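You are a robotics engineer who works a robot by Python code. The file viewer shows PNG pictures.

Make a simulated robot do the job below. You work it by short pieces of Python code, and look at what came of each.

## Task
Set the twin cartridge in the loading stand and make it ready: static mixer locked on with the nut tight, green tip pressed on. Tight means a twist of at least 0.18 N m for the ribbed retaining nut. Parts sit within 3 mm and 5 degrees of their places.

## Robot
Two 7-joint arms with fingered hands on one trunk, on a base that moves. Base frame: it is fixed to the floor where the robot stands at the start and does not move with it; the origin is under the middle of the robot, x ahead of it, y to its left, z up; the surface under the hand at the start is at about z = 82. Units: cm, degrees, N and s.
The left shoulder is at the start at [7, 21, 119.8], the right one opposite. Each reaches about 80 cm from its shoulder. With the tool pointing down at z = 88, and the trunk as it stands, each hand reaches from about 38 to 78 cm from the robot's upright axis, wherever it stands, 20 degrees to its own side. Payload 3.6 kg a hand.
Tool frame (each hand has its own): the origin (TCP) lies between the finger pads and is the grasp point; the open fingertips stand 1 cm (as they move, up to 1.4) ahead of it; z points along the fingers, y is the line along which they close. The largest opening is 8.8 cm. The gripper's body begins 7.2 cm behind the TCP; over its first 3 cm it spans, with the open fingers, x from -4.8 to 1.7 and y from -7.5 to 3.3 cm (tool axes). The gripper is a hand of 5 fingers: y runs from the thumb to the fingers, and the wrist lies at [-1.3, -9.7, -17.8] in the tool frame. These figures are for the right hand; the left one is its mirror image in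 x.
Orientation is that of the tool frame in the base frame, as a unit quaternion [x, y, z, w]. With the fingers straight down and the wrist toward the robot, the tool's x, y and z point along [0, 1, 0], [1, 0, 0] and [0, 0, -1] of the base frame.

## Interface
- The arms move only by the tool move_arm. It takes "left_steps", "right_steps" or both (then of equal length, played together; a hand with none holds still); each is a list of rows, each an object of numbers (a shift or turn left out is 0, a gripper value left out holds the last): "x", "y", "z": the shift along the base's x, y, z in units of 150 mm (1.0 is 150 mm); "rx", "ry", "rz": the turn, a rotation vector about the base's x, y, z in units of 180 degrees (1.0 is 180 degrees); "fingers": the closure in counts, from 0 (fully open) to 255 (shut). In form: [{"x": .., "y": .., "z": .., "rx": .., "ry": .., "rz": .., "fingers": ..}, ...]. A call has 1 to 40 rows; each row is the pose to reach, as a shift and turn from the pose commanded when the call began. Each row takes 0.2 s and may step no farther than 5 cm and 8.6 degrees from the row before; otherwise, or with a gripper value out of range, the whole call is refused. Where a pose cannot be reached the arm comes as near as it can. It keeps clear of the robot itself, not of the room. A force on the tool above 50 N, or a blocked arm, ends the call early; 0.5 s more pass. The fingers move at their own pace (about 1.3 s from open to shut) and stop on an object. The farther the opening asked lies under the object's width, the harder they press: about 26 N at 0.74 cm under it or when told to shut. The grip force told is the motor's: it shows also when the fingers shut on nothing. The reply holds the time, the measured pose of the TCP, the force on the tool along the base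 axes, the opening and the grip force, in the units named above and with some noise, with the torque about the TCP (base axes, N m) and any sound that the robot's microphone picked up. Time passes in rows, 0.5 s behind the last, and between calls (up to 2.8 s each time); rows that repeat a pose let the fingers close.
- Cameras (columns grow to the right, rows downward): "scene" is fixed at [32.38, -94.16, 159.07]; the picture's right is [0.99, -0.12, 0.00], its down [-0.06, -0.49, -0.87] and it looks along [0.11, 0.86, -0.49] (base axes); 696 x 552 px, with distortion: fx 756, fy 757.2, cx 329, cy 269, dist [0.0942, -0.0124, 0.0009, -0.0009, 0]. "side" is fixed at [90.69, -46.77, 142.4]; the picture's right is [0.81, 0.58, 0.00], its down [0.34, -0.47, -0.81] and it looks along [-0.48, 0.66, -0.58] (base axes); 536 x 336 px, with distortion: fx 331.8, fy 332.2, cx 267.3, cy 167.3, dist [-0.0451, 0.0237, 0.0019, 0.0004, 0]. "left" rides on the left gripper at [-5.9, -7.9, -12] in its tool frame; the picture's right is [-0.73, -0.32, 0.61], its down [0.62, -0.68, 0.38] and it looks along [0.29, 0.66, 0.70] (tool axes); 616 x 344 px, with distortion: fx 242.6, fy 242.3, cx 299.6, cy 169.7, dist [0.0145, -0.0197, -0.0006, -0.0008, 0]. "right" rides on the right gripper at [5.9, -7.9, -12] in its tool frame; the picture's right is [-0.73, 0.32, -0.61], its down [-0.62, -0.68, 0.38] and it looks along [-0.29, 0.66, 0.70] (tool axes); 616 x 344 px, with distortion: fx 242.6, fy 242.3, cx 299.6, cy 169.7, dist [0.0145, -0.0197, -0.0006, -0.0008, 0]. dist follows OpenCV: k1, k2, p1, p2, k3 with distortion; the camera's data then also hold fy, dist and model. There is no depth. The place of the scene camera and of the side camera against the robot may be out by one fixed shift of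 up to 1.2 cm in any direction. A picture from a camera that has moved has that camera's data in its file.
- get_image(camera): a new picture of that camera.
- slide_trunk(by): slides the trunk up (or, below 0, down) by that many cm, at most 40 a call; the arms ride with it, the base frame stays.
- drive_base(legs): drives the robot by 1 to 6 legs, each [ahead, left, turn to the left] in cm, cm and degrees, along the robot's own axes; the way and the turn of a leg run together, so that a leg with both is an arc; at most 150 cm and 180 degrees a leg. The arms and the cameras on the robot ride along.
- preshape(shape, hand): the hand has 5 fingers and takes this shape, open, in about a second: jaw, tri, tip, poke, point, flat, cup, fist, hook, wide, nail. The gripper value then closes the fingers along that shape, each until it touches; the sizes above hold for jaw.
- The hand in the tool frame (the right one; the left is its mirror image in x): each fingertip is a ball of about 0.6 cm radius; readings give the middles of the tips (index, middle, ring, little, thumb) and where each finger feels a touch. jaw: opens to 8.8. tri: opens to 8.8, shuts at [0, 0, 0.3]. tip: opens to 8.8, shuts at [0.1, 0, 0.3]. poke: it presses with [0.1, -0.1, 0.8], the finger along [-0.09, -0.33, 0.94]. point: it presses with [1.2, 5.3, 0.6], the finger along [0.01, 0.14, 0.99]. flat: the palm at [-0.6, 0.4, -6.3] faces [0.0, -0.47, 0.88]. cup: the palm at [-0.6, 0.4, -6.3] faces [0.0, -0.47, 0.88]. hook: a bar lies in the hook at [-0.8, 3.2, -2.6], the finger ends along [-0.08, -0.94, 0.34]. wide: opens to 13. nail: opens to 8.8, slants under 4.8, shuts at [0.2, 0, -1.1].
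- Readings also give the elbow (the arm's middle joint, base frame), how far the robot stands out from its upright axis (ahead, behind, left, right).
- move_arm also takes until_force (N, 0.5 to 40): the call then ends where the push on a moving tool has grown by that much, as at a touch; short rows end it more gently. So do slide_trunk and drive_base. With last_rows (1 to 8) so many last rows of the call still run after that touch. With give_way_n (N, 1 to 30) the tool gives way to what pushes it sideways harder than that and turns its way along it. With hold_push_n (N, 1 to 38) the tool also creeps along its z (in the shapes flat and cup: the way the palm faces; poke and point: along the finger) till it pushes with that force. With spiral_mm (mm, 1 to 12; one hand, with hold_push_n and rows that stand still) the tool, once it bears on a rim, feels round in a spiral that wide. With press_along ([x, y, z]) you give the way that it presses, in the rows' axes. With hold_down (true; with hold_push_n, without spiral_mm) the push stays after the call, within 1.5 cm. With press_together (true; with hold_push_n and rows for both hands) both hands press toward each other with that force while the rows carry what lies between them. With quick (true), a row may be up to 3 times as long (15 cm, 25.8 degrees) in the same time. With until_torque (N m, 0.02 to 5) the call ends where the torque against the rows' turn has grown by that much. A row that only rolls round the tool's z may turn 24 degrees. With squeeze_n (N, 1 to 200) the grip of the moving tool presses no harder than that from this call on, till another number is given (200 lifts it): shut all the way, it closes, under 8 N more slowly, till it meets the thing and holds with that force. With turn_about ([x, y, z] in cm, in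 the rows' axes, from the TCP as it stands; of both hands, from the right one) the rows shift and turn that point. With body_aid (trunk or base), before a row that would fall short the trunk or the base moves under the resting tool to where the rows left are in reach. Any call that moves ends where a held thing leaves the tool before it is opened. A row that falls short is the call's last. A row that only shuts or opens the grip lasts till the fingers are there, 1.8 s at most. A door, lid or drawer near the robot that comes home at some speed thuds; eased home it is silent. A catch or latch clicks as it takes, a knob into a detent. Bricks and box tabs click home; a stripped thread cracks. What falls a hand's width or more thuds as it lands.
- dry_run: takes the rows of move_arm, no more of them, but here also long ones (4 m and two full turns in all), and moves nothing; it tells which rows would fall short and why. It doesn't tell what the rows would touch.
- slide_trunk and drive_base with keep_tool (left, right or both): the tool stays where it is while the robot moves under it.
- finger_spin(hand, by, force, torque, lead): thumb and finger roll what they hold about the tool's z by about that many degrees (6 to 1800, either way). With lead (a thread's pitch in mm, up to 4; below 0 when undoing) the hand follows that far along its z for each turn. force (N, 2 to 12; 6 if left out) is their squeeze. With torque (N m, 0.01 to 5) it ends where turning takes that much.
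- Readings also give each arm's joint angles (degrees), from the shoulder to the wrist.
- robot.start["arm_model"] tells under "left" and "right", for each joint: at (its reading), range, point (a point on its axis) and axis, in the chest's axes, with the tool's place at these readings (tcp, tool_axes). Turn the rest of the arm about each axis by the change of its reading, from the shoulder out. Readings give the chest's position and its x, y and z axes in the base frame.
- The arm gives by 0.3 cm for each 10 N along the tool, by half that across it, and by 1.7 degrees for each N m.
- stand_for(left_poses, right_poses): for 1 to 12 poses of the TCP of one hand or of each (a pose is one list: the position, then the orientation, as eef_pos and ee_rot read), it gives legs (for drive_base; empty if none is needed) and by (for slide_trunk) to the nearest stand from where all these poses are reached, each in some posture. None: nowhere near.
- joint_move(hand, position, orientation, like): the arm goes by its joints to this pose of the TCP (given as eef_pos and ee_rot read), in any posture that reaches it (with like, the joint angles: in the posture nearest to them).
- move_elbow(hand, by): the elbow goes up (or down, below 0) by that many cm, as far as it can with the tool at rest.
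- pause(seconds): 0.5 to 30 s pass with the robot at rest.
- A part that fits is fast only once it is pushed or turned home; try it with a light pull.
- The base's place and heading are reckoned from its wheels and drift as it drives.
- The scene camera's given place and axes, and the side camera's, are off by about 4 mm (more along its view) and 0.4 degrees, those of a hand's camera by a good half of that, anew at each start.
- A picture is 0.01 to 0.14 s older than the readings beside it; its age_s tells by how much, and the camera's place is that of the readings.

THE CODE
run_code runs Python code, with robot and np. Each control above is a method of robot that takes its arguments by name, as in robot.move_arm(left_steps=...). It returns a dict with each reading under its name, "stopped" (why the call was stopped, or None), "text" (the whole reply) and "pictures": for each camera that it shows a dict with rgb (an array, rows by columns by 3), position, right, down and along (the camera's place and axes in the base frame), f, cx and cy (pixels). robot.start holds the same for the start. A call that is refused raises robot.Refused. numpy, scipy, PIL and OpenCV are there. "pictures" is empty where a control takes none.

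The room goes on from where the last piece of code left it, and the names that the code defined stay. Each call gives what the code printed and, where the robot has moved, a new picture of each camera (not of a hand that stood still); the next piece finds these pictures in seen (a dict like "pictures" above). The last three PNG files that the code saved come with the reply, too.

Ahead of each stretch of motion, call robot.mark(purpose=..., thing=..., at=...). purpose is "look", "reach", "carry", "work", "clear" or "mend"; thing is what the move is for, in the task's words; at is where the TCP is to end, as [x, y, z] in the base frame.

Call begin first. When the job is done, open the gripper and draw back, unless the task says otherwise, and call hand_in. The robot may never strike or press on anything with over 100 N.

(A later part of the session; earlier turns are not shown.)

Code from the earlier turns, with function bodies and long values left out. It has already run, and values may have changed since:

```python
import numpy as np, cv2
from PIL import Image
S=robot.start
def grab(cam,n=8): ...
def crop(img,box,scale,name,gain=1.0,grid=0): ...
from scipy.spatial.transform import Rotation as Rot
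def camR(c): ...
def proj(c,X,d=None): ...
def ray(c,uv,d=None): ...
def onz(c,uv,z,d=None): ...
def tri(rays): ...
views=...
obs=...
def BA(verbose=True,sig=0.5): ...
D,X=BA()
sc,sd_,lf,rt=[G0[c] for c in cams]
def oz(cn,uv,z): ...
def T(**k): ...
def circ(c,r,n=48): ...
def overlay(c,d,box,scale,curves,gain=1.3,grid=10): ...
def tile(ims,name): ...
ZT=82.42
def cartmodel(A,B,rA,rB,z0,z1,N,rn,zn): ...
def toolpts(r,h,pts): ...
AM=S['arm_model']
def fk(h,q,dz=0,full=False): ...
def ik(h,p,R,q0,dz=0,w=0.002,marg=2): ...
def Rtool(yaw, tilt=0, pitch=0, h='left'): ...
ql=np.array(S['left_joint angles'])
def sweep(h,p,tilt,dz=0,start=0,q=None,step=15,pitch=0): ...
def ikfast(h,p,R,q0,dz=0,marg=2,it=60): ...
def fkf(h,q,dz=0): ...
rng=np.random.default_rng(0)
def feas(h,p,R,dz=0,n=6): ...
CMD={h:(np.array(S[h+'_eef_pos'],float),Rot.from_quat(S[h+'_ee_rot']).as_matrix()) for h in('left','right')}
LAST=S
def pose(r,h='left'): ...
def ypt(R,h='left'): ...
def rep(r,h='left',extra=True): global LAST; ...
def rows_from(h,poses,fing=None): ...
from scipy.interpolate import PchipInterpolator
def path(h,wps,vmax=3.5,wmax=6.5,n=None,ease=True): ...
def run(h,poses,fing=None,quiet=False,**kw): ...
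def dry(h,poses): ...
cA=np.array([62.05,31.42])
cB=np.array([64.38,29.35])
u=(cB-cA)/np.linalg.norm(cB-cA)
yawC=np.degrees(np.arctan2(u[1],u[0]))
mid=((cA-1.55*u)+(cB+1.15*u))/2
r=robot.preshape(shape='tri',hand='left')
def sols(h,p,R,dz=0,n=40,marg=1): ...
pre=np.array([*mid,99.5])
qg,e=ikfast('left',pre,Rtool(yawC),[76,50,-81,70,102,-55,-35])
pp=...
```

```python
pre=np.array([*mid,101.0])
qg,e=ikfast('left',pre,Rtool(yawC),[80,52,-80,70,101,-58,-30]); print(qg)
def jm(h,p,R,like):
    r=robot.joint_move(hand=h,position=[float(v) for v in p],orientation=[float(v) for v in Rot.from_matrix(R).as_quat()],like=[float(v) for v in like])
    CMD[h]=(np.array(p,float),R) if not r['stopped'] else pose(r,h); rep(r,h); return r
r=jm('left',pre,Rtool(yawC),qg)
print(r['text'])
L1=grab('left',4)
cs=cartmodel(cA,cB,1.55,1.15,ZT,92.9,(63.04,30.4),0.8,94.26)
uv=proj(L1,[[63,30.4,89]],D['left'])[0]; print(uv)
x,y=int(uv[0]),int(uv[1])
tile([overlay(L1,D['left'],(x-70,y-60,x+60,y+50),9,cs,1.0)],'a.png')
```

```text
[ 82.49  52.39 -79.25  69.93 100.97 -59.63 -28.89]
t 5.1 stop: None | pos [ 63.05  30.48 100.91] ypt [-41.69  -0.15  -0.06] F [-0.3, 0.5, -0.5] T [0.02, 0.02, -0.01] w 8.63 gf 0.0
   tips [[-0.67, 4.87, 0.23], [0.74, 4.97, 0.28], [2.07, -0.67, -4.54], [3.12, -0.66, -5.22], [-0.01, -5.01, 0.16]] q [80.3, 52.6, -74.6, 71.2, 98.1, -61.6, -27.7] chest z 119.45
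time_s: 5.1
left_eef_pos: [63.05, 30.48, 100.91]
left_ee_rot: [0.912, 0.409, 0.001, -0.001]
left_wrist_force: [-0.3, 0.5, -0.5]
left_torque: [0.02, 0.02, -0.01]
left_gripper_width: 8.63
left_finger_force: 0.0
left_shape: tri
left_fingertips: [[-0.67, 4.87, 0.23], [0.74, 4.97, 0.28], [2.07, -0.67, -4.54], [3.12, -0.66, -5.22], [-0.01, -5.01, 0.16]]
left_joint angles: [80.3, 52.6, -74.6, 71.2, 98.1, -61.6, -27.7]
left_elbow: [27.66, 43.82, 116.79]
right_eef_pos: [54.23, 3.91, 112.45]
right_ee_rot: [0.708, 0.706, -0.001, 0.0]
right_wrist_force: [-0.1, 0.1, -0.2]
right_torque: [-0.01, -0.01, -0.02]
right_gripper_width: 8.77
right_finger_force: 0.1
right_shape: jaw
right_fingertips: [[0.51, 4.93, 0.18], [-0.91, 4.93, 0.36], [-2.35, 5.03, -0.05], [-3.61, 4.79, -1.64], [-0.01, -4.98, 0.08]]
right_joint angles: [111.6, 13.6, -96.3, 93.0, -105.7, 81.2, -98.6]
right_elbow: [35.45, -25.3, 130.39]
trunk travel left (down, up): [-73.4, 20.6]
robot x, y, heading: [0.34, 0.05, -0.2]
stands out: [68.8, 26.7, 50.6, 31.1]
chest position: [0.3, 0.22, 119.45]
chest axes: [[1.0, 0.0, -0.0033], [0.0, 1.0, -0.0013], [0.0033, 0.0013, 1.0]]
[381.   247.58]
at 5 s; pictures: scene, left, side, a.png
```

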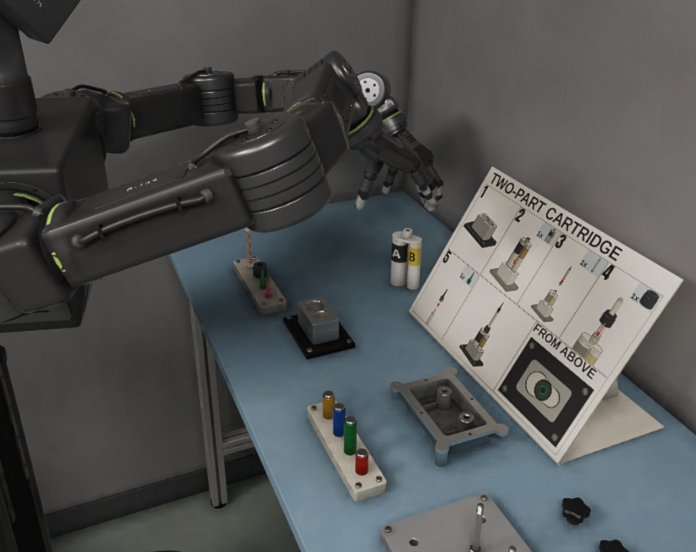

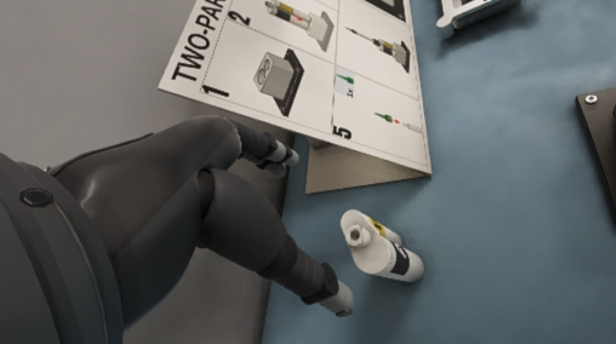

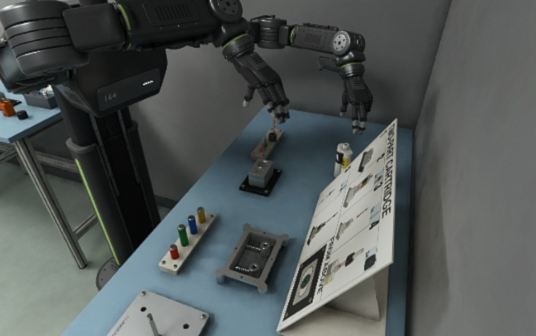

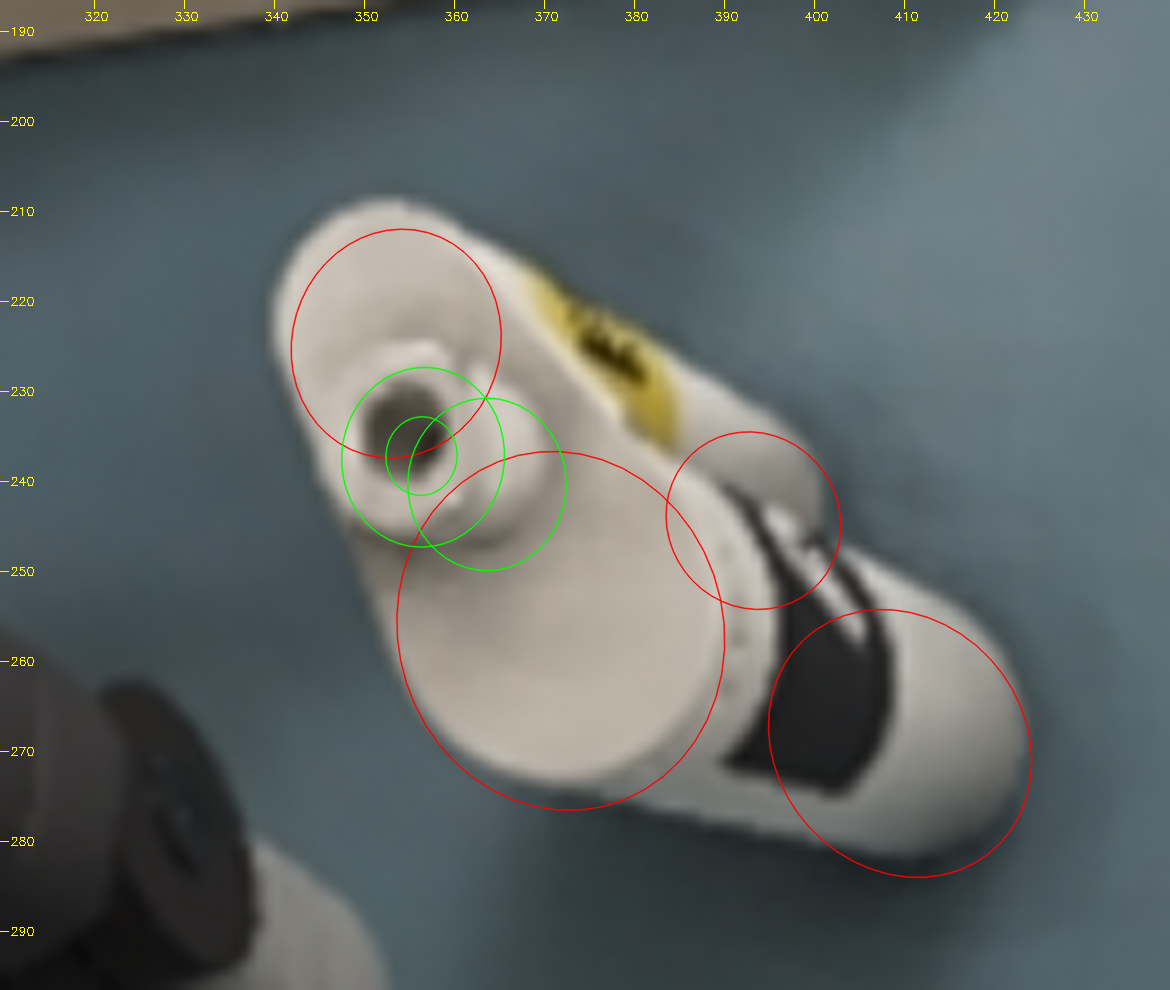

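```python
tile([crop(L1['f32'],(570,80,616,125),10,None,1.2,10),crop(L1['f32'],(335,215,380,260),16,None,0.7,5)],'a.png')
# rectified board from the left, right and scene cameras
BL=np.array([61.82,20.4,82.48]);TL=np.array([76.09,24.82,108.39]);BR=np.array([74.03,-19.63,82.39])
def rect(c,d,s=28):
    W=int(np.linalg.norm(BR-BL)*s);H=int(np.linalg.norm(TL-BL)*s)
    a,b=np.meshgrid(np.linspace(0,1,W),np.linspace(1,0,H))
    Pw=BL+a[...,None]*(BR-BL)+b[...,None]*(TL-BL)
    uv=proj(c,Pw.reshape(-1,3),d).reshape(H,W,2).astype(np.float32)
    return np.clip(cv2.remap(c['f32'],uv[...,0],uv[...,1],cv2.INTER_CUBIC),0,255).astype(np.uint8)
Image.fromarray(rect(L1,D['left'],40)[:,:950]).save('b.png')
Image.fromarray(rect(sc,D['scene'],34)).save('c.png')
```

```text
at 5 s; pictures: a.png, b.png, c.png
```

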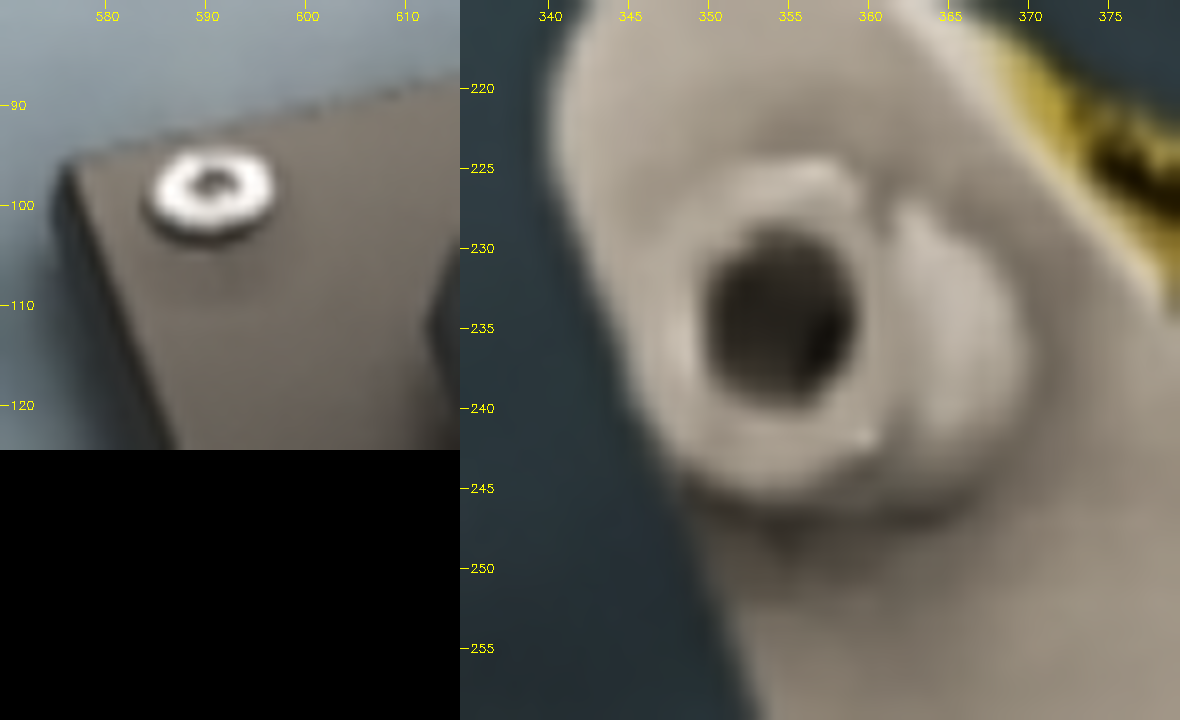

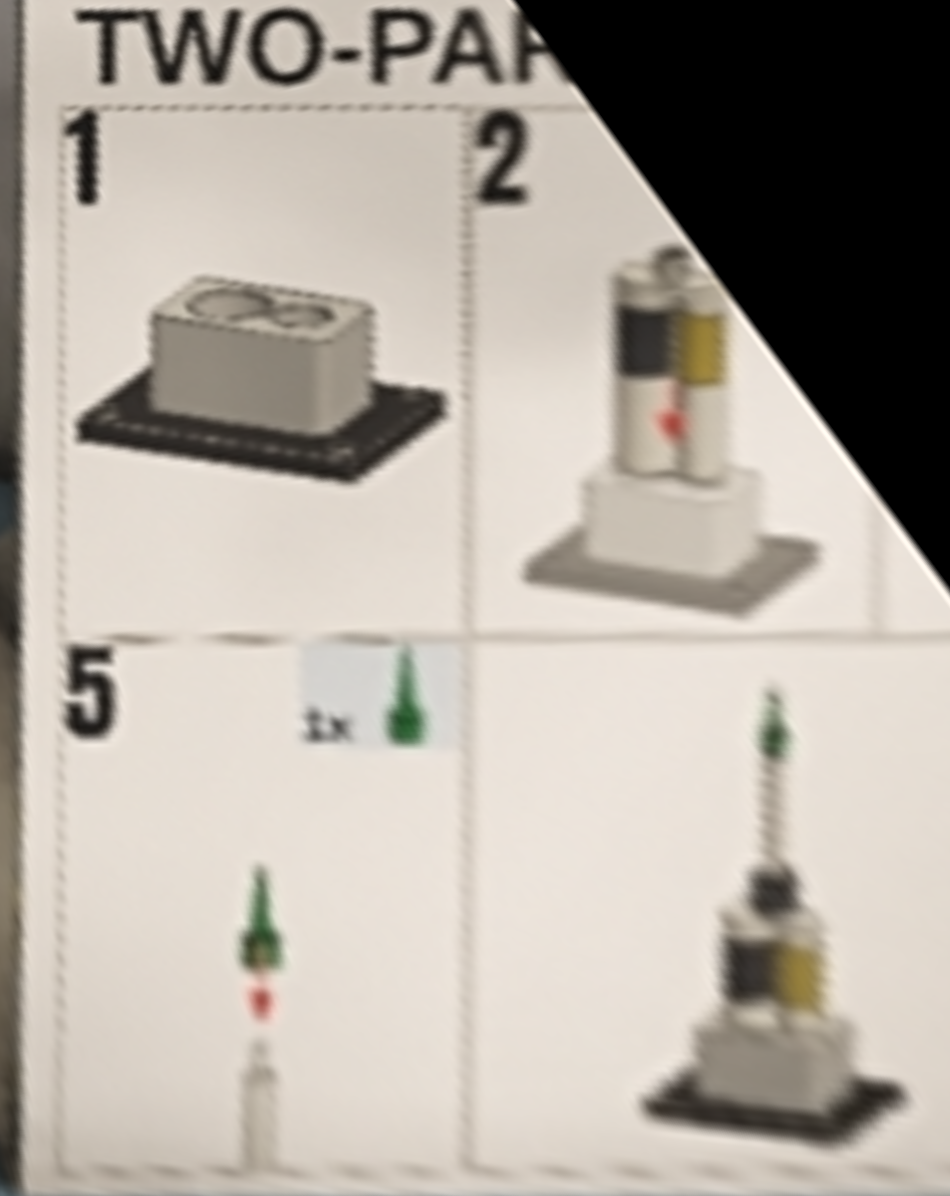

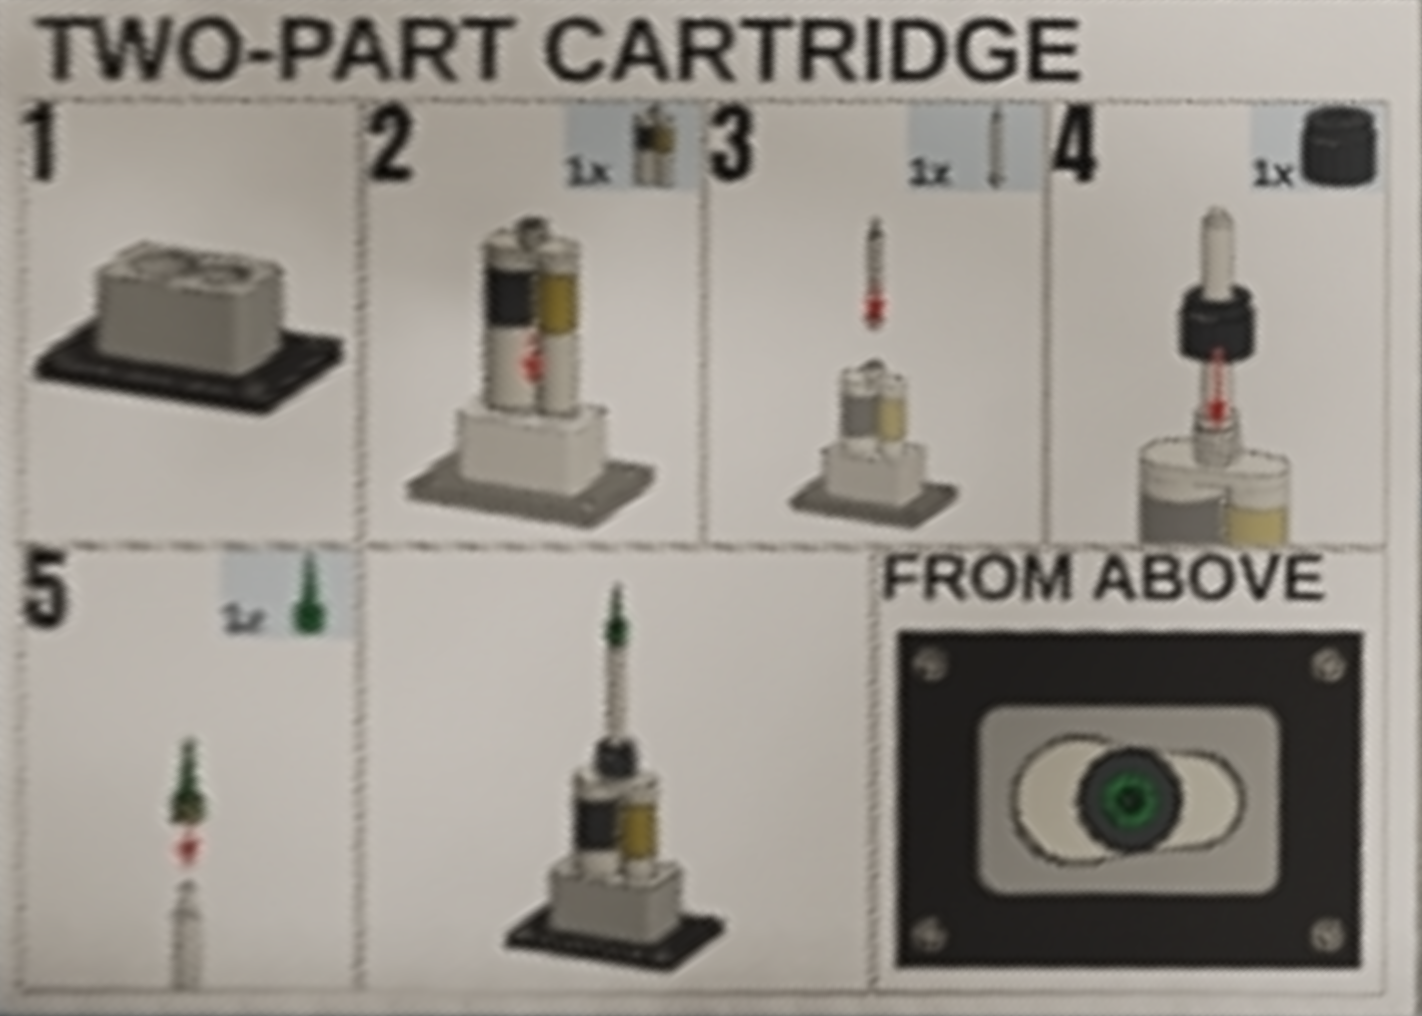

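```python
views['left1']=('left',L1); obs['left1']=dict(cart=(354.5,234.4),s4=(590.8,98.2))
D,X=BA()
from scipy.ndimage import map_coordinates
def edgefit(c,d,uv,nrm,rad=3.0,sign=0,chan=None):
    img=c['f32']; g=img.mean(2) if chan is None else chan(img)
    ts=np.arange(-rad,rad+.01,0.25); out=[]
    for p,n in zip(uv,nrm):
        v=map_coordinates(g,[p[1]+ts*n[1],p[0]+ts*n[0]],order=3,mode='nearest'); dv=np.gradient(v)
        s=np.abs(dv) if sign==0 else dv*sign
        i=np.argmax(s); lo,hi=max(0,i-4),min(len(ts),i+5); w=np.clip(s[lo:hi]-0.5*s[i],0,None)
        out.append(((w*ts[lo:hi]).sum()/max(w.sum(),1e-9),s[i]*4))
    return np.array(out)
N=X['cart']; 
def cart_cs(N,yaw,z0,uA=-1.35,uB=1.7,rA=1.55,rB=1.15,H=10.5,HN=11.85):
    u=np.array([np.cos(np.radians(yaw)),np.sin(np.radians(yaw))])
    return cartmodel(N[:2]+uA*u,N[:2]+uB*u,rA,rB,z0,z0+H,N[:2],0.8,z0+HN)
cs=cart_cs(N,yawC,N[2]-11.85)
tile([overlay(L1,D['left'],(330,200,435,290),9,cs,1.0),overlay(rt,D['right'],(0,40,90,130),9,cs)],'a.png')
```

```text
scene [-0.33 -0.14  0.8   0.2  -0.07 -0.25]
side [ 0.24 -0.48  0.3  -0.12 -0.09 -0.2 ]
left [ 0.28  0.13 -0.16 -0.32 -0.1   0.2 ]
right [ 0.08  0.21 -0.61  0.1   0.06  0.08]
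shift [-0.19  0.55 -0.  ]
big [43.43 16.91 88.14] [0.18 0.14 0.32] {'scene0': [-0.7, 0.2], 'left0': [-0.3, -0.3]}
cart [62.47 30.19 94.8 ] [0.22 0.14 0.29] {'scene0': [-0.1, 0.2], 'left0': [-1.2, -0.0], 'right0': [0.1, -0.2], 'side0': [0.2, 0.2], 'left1': [0.5, -0.2]}
nut [34.7  34.46 87.2 ] [0.17 0.15 0.37] {'scene0': [-0.2, -0.0], 'left0': [-0.1, -0.1], 'side0': [-0.0, 0.1]}
s1 [41.7   9.64 84.11] [0.18 0.15 0.34] {'scene0': [-0.1, 0.0], 'right0': [0.0, -0.2], 'side0': [-0.3, -0.1]}
s2 [48.59 11.47 84.15] [0.19 0.15 0.34] {'scene0': [-0.2, -0.1], 'right0': [0.0, -0.1], 'side0': [-0.1, 0.1]}
s3 [39.05 19.69 84.2 ] [0.17 0.14 0.35] {'scene0': [-0.1, 0.0], 'left0': [-0.0, -0.0]}
s4 [49.56 16.22 89.02] [0.15 0.38 0.59] {'left0': [14.1, -63.8], 'side0': [0.2, -0.9], 'left1': [-0.2, 15.0]}
small [44.24 13.96 88.17] [0.18 0.13 0.32] {'scene0': [0.6, -0.1], 'left0': [-0.4, -0.0], 'right0': [-0.1, 0.8]}
t1 [34.82 23.76 84.91] [0.16 0.14 0.35] {'scene0': [0.1, 0.1], 'left0': [0.0, 0.0], 'side0': [0.1, -0.3]}
t2 [38.09 24.61 84.98] [0.17 0.14 0.35] {'scene0': [0.0, -0.2], 'left0': [0.0, 0.0], 'side0': [-0.1, 0.3]}
t3 [30.64 40.2  85.03] [0.17 0.19 0.41] {'scene0': [0.4, -0.0], 'left0': [0.1, 0.2]}
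t4 [33.82 40.96 85.16] [0.17 0.19 0.4 ] {'scene0': [0.2, -0.1], 'left0': [0.1, 0.1], 'side0': [-0.0, 0.2]}
at 5 s; pictures: a.png
```

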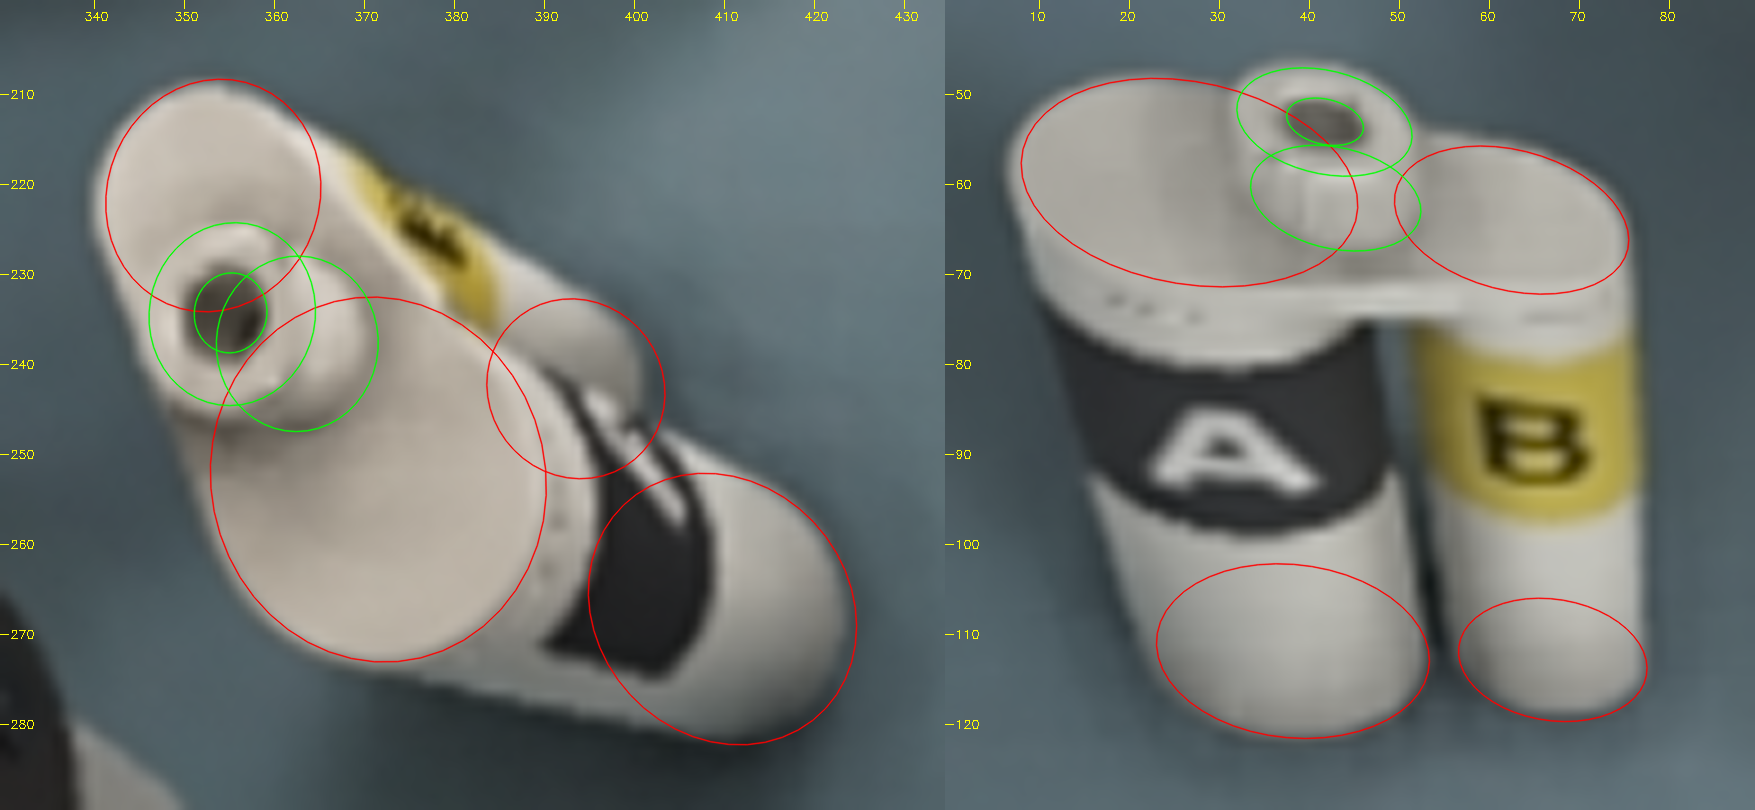

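```python
obs['left1']=dict(cart=(354.5,234.4),s2=(590.8,98.2))
tile([crop(L1['f32'],(415,160,445,190),12,None,1,5),crop(lf['f32'],(430,55,460,85),12,None,1,5),crop(rt['f32'],(100,148,130,178),12,None,1,5),crop(sc['f32'],(397,297,427,327),12,None,1,5)],'b.png')
D,X=BA()
N=X['cart']
cs=cart_cs(N,yawC,N[2]-11.85)
tile([overlay(L1,D['left'],(330,200,435,290),9,cs,1.0),overlay(rt,D['right'],(0,40,90,130),9,cs)],'a.png')
```

```text
scene [ 0.33  0.26 -0.27  0.29  0.01 -0.09]
side [ 0.22  0.19 -0.55 -0.01 -0.26 -0.19]
left [ 0.13 -0.01  0.01 -0.04  0.03  0.09]
right [ 0.18  0.15 -0.1   0.02 -0.08  0.14]
shift [ 0.32 -0.25 -0.03]
big [43.9  16.79 87.39] [0.12 0.11 0.24] {'scene0': [-0.5, 0.2], 'left0': [-0.2, -0.2]}
cart [63.1  30.19 94.17] [0.16 0.12 0.22] {'scene0': [0.1, 0.1], 'left0': [0.2, -0.2], 'right0': [-0.0, -0.1], 'side0': [0.3, 0.0], 'left1': [0.1, 0.1]}
nut [35.01 34.64 86.3 ] [0.11 0.14 0.27] {'scene0': [-0.3, 0.0], 'left0': [-0.1, -0.1], 'side0': [0.0, 0.1]}
s1 [42.14  9.37 83.36] [0.11 0.11 0.26] {'scene0': [-0.1, 0.1], 'right0': [0.0, -0.2], 'side0': [-0.3, -0.2]}
s2 [49.11 11.18 83.49] [0.1  0.09 0.24] {'scene0': [-0.0, -0.2], 'right0': [0.4, 0.0], 'side0': [-0.1, -0.1], 'left1': [0.1, 0.3]}
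s3 [39.45 19.61 83.37] [0.11 0.11 0.26] {'scene0': [-0.1, 0.0], 'left0': [-0.0, -0.1]}
s4 [46.52 21.44 83.29] [0.14 0.13 0.28] {'left0': [0.1, 0.0], 'side0': [0.2, -0.0]}
small [44.72 13.79 87.41] [0.11 0.09 0.24] {'scene0': [0.8, 0.0], 'left0': [-0.2, -0.0], 'right0': [-0.2, 0.4]}
t1 [35.13 23.73 84.06] [0.11 0.11 0.26] {'scene0': [-0.1, 0.2], 'left0': [-0.0, -0.0], 'side0': [0.1, -0.3]}
t2 [38.46 24.6  84.13] [0.11 0.12 0.26] {'scene0': [0.0, -0.2], 'left0': [0.0, 0.0], 'side0': [-0.1, 0.3]}
t3 [30.83 40.53 84.04] [0.12 0.17 0.31] {'scene0': [0.2, -0.0], 'left0': [0.0, 0.1]}
t4 [34.09 41.31 84.18] [0.12 0.17 0.3 ] {'scene0': [0.1, -0.1], 'left0': [0.1, 0.1], 'side0': [0.0, 0.2]}
at 5 s; pictures: b.png, a.png
```

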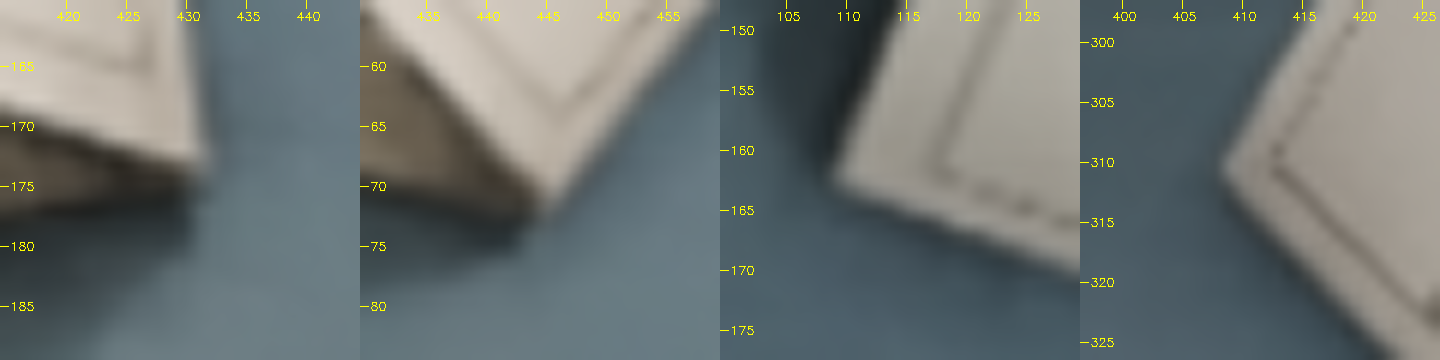

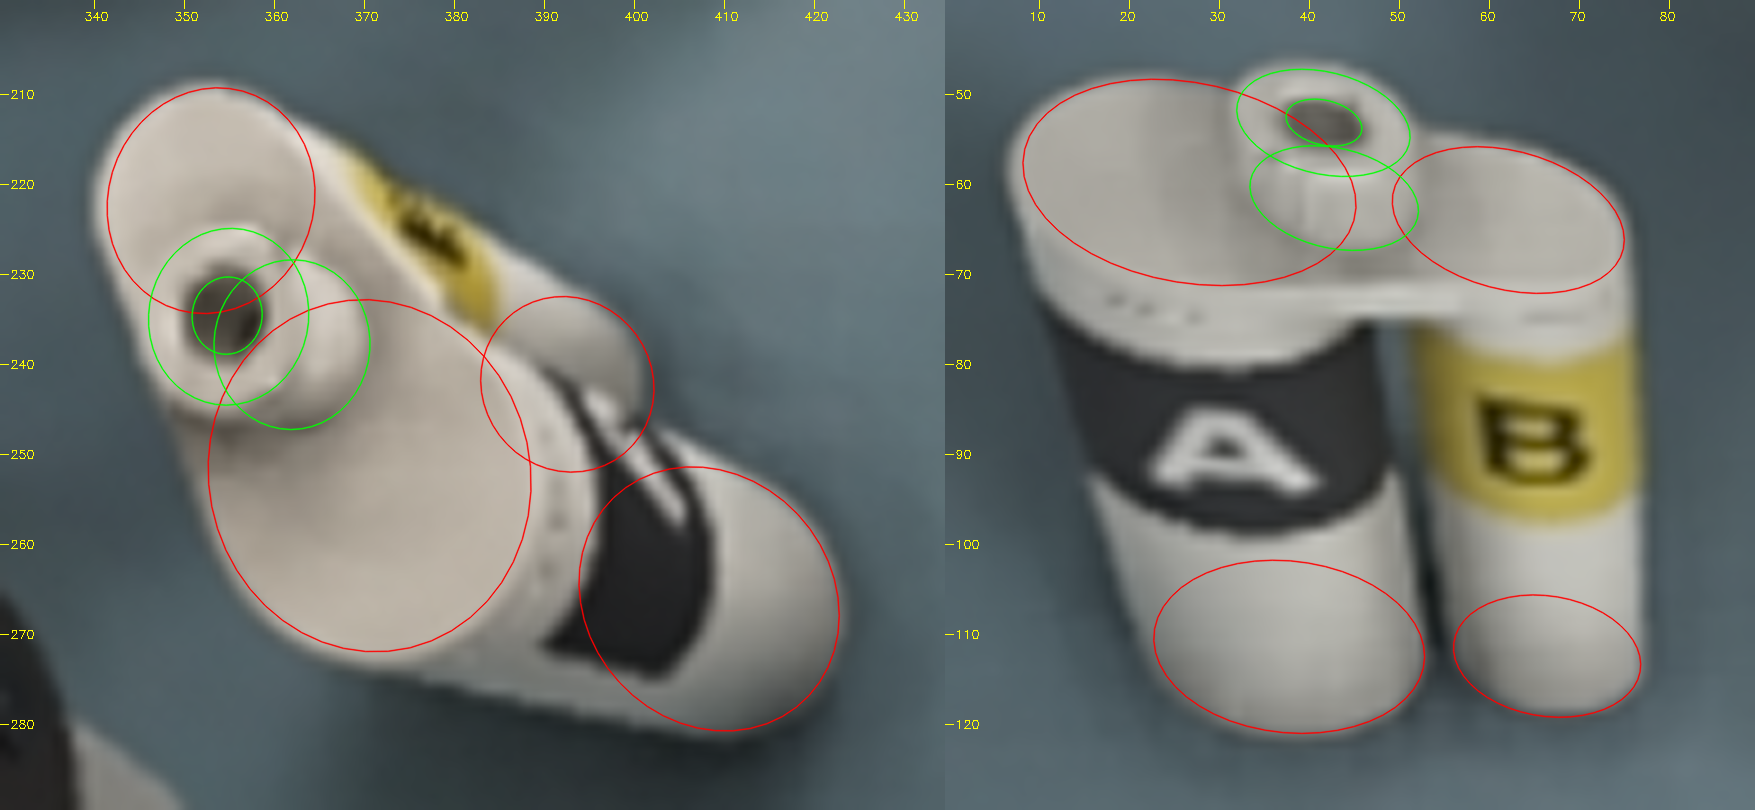

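```python
obs['left1']['bi']=(427.3,165.5); obs['left0']['bi']=(445.8,63.7); obs['right0']['bi']=(117.3,162); obs['scene0']['bi']=(412.3,310.7)
D,X=BA(False); N=X['cart']; print(N,X['bi'])
yawC=-41.3
g=np.array([N[0],N[1],91.7])
pp=path('left',[([g[0],g[1],97],Rtool(yawC)),(g,Rtool(yawC))],vmax=2.0)
n=len(pp)
r=run('left',pp+[pp[-1]]*2,fing=[0]*(n-2)+[15,30,255,255],squeeze_n=12)
print(r['text'])
```

```text
[63.06 30.21 94.2 ] [62.16 19.21 83.35]
t 8.5 stop: None | pos [62.97 30.23 91.71] ypt [-41.23   0.1   -0.05] F [0.1, 0.2, 0.0] T [0.05, 0.03, -0.03] w 5.26 gf 12.2
   tips [[-0.65, 2.79, 0.29], [0.87, 3.1, 0.35], [2.09, -0.6, -4.96], [2.94, -0.74, -5.39], [0.02, -3.48, 0.31]] q [70.3, 50.4, -75.7, 67.9, 97.6, -51.3, -32.2] chest z 119.85
    left_mean force [-0.14, -0.3, 0.23]
    left_touch [[-0.49, 2.51, 0.33], [0.65, 2.72, 0.31], None, None, [-0.01, -3.06, 0.33]]
    right_mean force [-0.38, 0.1, -0.2]
    left joints allow a turn about the tool's z of [40.0, -140.0]
time_s: 8.5
left_eef_pos: [62.97, 30.23, 91.71]
left_ee_rot: [0.911, 0.413, -0.001, 0.0]
left_wrist_force: [0.1, 0.2, 0.0]
left_mean force: [-0.14, -0.3, 0.23]
left_torque: [0.05, 0.03, -0.03]
left_gripper_width: 5.26
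left_finger_force: 12.2
left_shape: tri
left_fingertips: [[-0.65, 2.79, 0.29], [0.87, 3.1, 0.35], [2.09, -0.6, -4.96], [2.94, -0.74, -5.39], [0.02, -3.48, 0.31]]
left_touch: [[-0.49, 2.51, 0.33], [0.65, 2.72, 0.31], -, -, [-0.01, -3.06, 0.33]]
left_joint angles: [70.3, 50.4, -75.7, 67.9, 97.6, -51.3, -32.2]
left_elbow: [27.92, 42.58, 112.93]
right_eef_pos: [54.22, 3.92, 112.46]
right_ee_rot: [0.707, 0.707, -0.001, 0.0]
right_wrist_force: [-0.8, 0.0, 0.3]
right_mean force: [-0.38, 0.1, -0.2]
right_torque: [-0.01, -0.02, 0.0]
right_gripper_width: 8.77
right_finger_force: 0.0
right_shape: jaw
right_fingertips: [[0.51, 4.93, 0.18], [-0.91, 4.93, 0.36], [-2.35, 5.03, -0.05], [-3.61, 4.79, -1.64], [-0.01, -4.98, 0.08]]
right_joint angles: [111.4, 13.6, -96.5, 93.2, -106.0, 81.0, -98.3]
right_elbow: [35.36, -25.36, 130.34]
left joints allow a turn about the tool's z of: [40.0, -140.0]
trunk travel left (down, up): [-73.4, 20.6]
robot x, y, heading: [0.34, 0.05, -0.2]
stands out: [68.4, 26.7, 49.8, 31.2]
chest position: [0.37, 0.15, 119.85]
chest axes: [[1.0, 0.0, -0.0032], [0.0, 1.0, -0.0013], [0.0032, 0.0013, 1.0]]
at 8 s; pictures: scene, left, side
```

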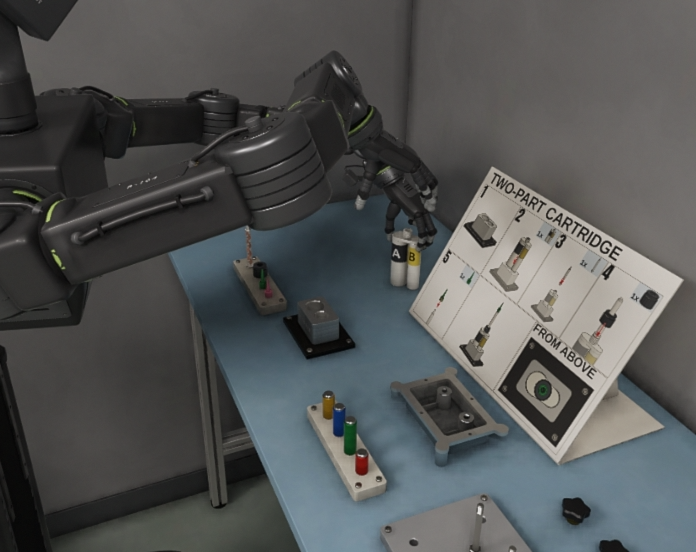

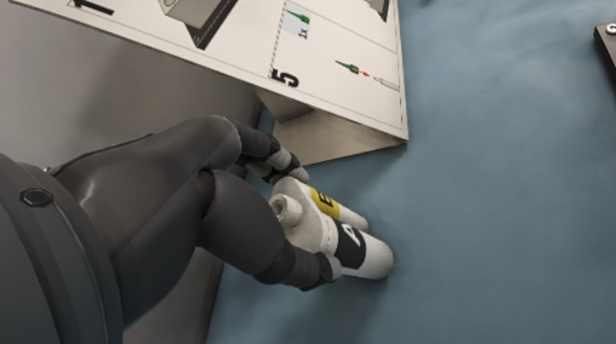

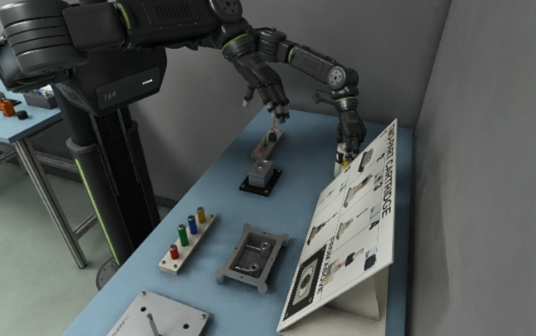

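```python
L2=grab('left',4); SC2=grab('scene',3)
def cyl(c,d,p0,p1,r0,r1=None,n=40):
    # outline curves of a cylinder/cone: two circles and two silhouette lines
    r1=r0 if r1 is None else r1
    p0=np.array(p0,float);p1=np.array(p1,float);a=(p1-p0)/np.linalg.norm(p1-p0)
    o=ray(c,(c['cx'],c['cy']),d)[0]; w=o-p0; w-=a*(w@a); L=np.linalg.norm(w); w/=L; v=np.cross(a,w)
    t=np.linspace(0,2*np.pi,n)[:,None]; ring=np.cos(t)*w+np.sin(t)*v
    ph=np.arccos(min(1,(r0+r1)/2/L)); s=np.linspace(0,1,8)[:,None]
    out=[p0+r0*ring,p1+r1*ring]
    for sg in(1,-1):
        e=np.cos(ph)*w+sg*np.sin(ph)*v; out.append((p0+r0*e)*(1-s)+(p1+r1*e)*s)
    return out
CG=dict(uA=-1.32,uB=1.72,rA=1.58,rB=1.18,H=10.5,HN=11.85,rN=0.8)
def cart_curves(c,d,p,R):
    # p: bottom point under the neck; R columns: u (A->B), v, up
    u,up=R[:,0],R[:,2]; g=CG
    cs=cyl(c,d,p+g['uA']*u,p+g['uA']*u+g['H']*up,g['rA'])+cyl(c,d,p+g['uB']*u,p+g['uB']*u+g['H']*up,g['rB'])
    cs+=[(k,(0,255,0)) for k in cyl(c,d,p+g['H']*up,p+g['HN']*up,g['rN'])]+[(cyl(c,d,p,p+g['HN']*up,0.42)[1],(0,255,0))]
    return cs
Rz=lambda a:Rot.from_euler('z',a,degrees=True).as_matrix()
p=N-[0,0,11.85]
tile([overlay(L2,D['left'],(260,160,410,295),7,cart_curves(L2,D['left'],p,Rz(yawC)),1.0),overlay(SC2,D['scene'],(380,215,440,300),11,cart_curves(SC2,D['scene'],p,Rz(yawC)),1.2)],'a.png')
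tile([crop(L2['f32'],(260,180,320,240),14,None,0.8,5),crop(L2['f32'],(595,15,616,45),14,None,1,5),crop(L2['f32'],(390,120,420,150),14,None,1,5)],'b.png')
```

```text
at 8 s; pictures: a.png, b.png
```

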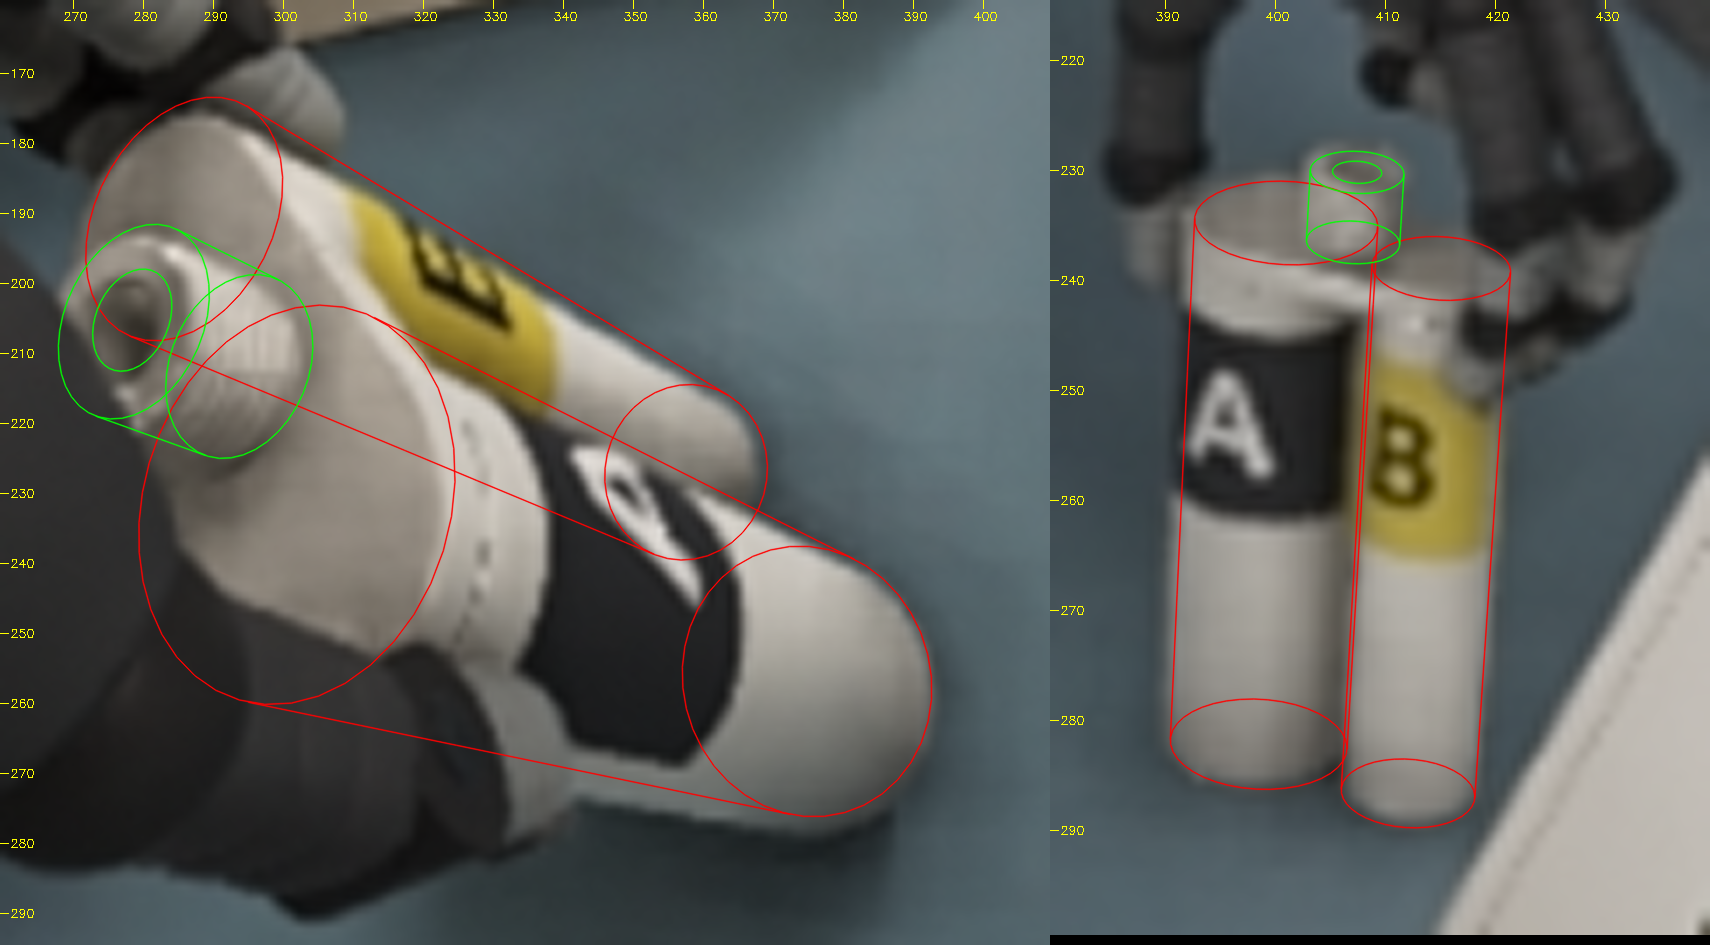

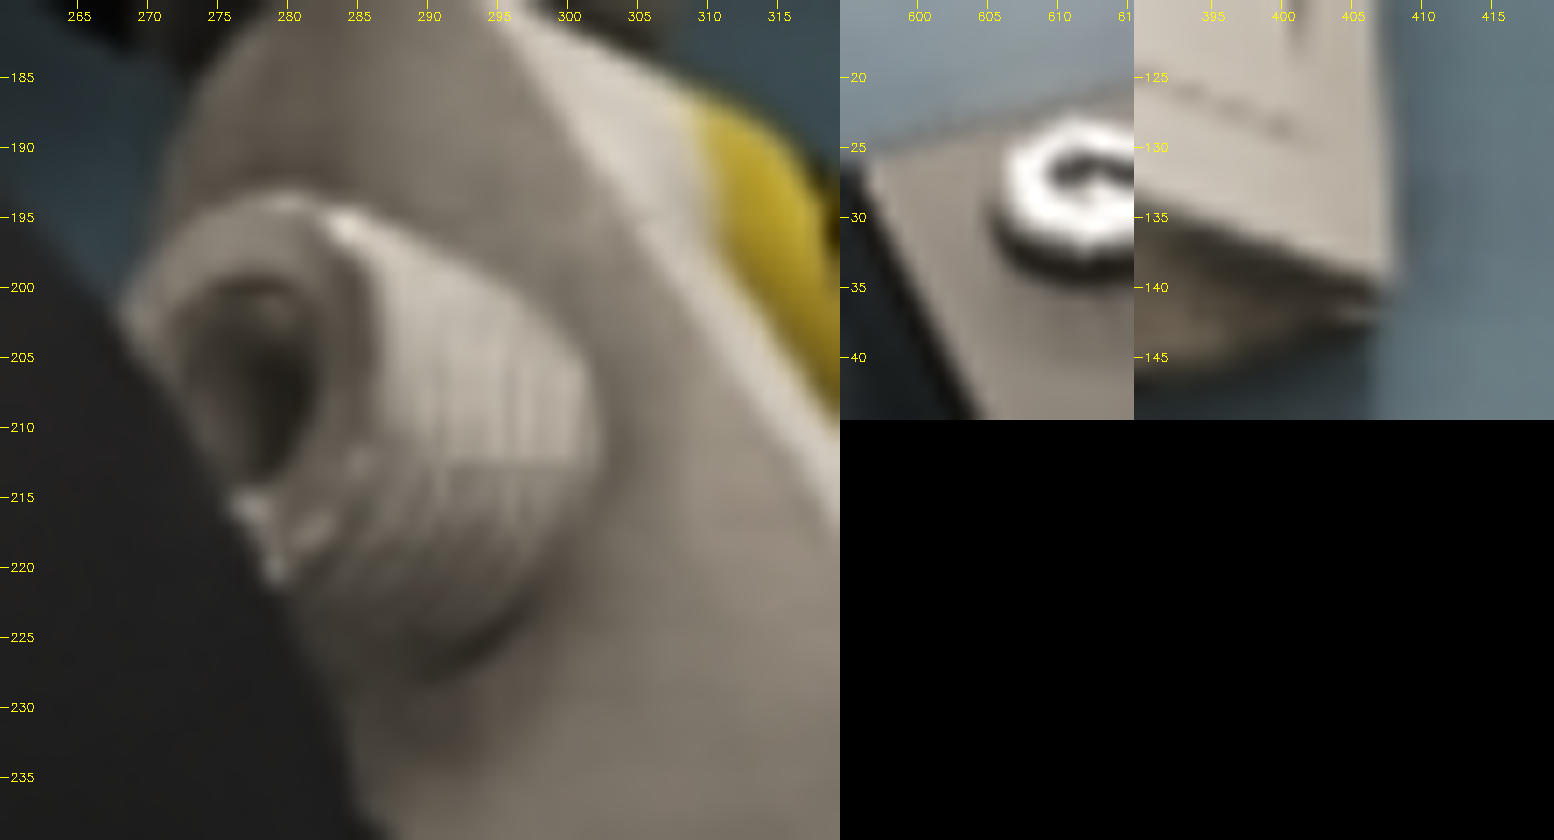

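```python
views['left2']=('left',L2); obs['left2']=dict(s2=(612.4,27.2),bi=(401.3,129.3))
D,X=BA(False)
ST=np.mean([X[k] for k in('s1','s2','s3','s4')],0); print(ST,X['big'],X['small'])
yawS=-75.5
robot.mark(purpose='carry',thing='twin cartridge',at=[float(ST[0]),float(ST[1]),92.9])
p0=CMD['left'][0]
pp=path('left',[(p0+[-0.3,0,3],Rtool(yawC)),([57,26,98.5],Rtool(-52)),([48,18.3,99.5],Rtool(-70)),([ST[0],ST[1],98.0],Rtool(yawS))],vmax=3)
d=dry('left',pp+[([ST[0],ST[1],95],Rtool(yawS)),([ST[0],ST[1],92.5],Rtool(yawS))])
if 'short' not in d['text']:
    r=run('left',pp+[pp[-1]]*2)
    L3=grab('left',4); SC3=grab('scene',4); SD3=grab('side',3); RT3=grab('right',3)
```

```text
[44.28 15.42 83.45] [43.85 16.81 87.46] [44.69 13.81 87.47]
every row is in reach
left fingertips at the last pose, as now bent (base frame): [[44.3, 12.5, 92.2], [45.8, 12.6, 92.2], [46.2, 16.5, 97.4], [47.0, 16.9, 97.9], [43.4, 18.8, 92.2]]
t 11.4 stop: None | pos [44.35 15.35 98.15] ypt [-75.41  -0.11   0.01] F [0.0, -0.4, -2.0] T [-0.03, 0.02, 0.0] w 4.88 gf 12.1
   tips [[-0.8, 2.74, 0.38], [0.82, 3.22, 0.46], [2.12, -0.52, -5.4], [3.13, -0.5, -5.87], [0.02, -3.37, 0.25]] q [73.5, 62.2, -77.5, 117.2, 97.1, -57.3, -25.6] chest z 119.6
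    left_mean force [-0.3, -0.51, -2.18]
    left_touch [[-0.49, 2.49, 0.32], [0.71, 2.8, 0.34], None, None, [0.09, -2.97, 0.39]]
    right_mean force [0.01, 0.53, -0.18]
    left joints allow a turn about the tool's z of [100.0, -170.0]
at 11 s; pictures: scene, left, side
```

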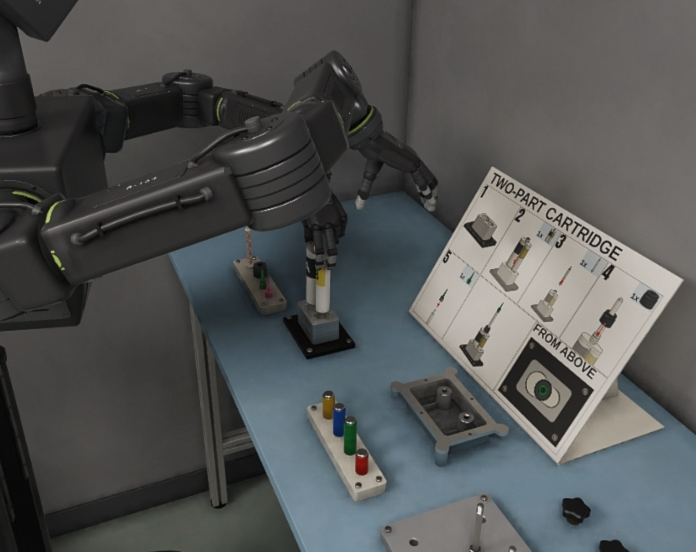

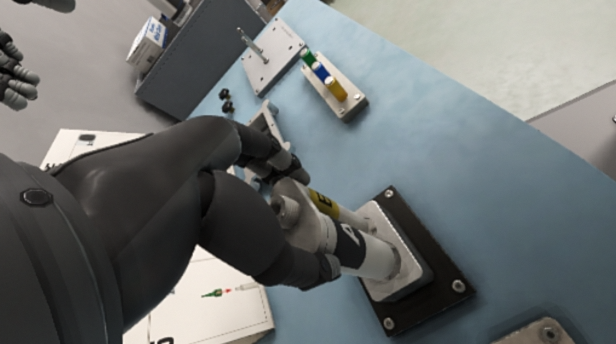

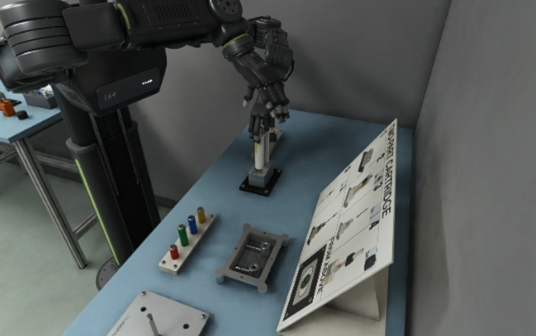

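```python
pT,RT_=pose(r)
# cartridge pose in the tool frame at the grasp
pg,Rg=np.array([62.97,30.23,91.71]),Rtool(-41.23)
p_in=Rg.T@(np.array([N[0]-0.05,N[1]+0.03,N[2]-11.85])-pg); R_in=Rg.T@Rz(-41.3)
pc=pT+RT_@p_in; Rc=RT_@R_in; print(pc)
def bores(): return [(circ(X['big'],1.65),(0,255,255)),(circ(X['small'],1.25),(0,255,255))]+[(X[k][None],(255,255,0)) for k in('s1','s2','s3','s4')]
tile([overlay(L3,D['left'],(260,160,480,340),6,cart_curves(L3,D['left'],pc,Rc)+bores(),1.3)],'a.png')
tile([overlay(SC3,D['scene'],(285,235,355,355),9,cart_curves(SC3,D['scene'],pc,Rc)+bores(),1.3),overlay(SD3,D['side'],(235,120,285,200),13,cart_curves(SD3,D['side'],pc,Rc)+bores(),1.3)],'b.png')
tile([overlay(RT3,D['right'],(0,220,130,344),8,cart_curves(RT3,D['right'],pc,Rc)+bores(),1.3)],'c.png')
```

```text
[44.4  15.34 88.79]
at 11 s; pictures: a.png, b.png, c.png
```

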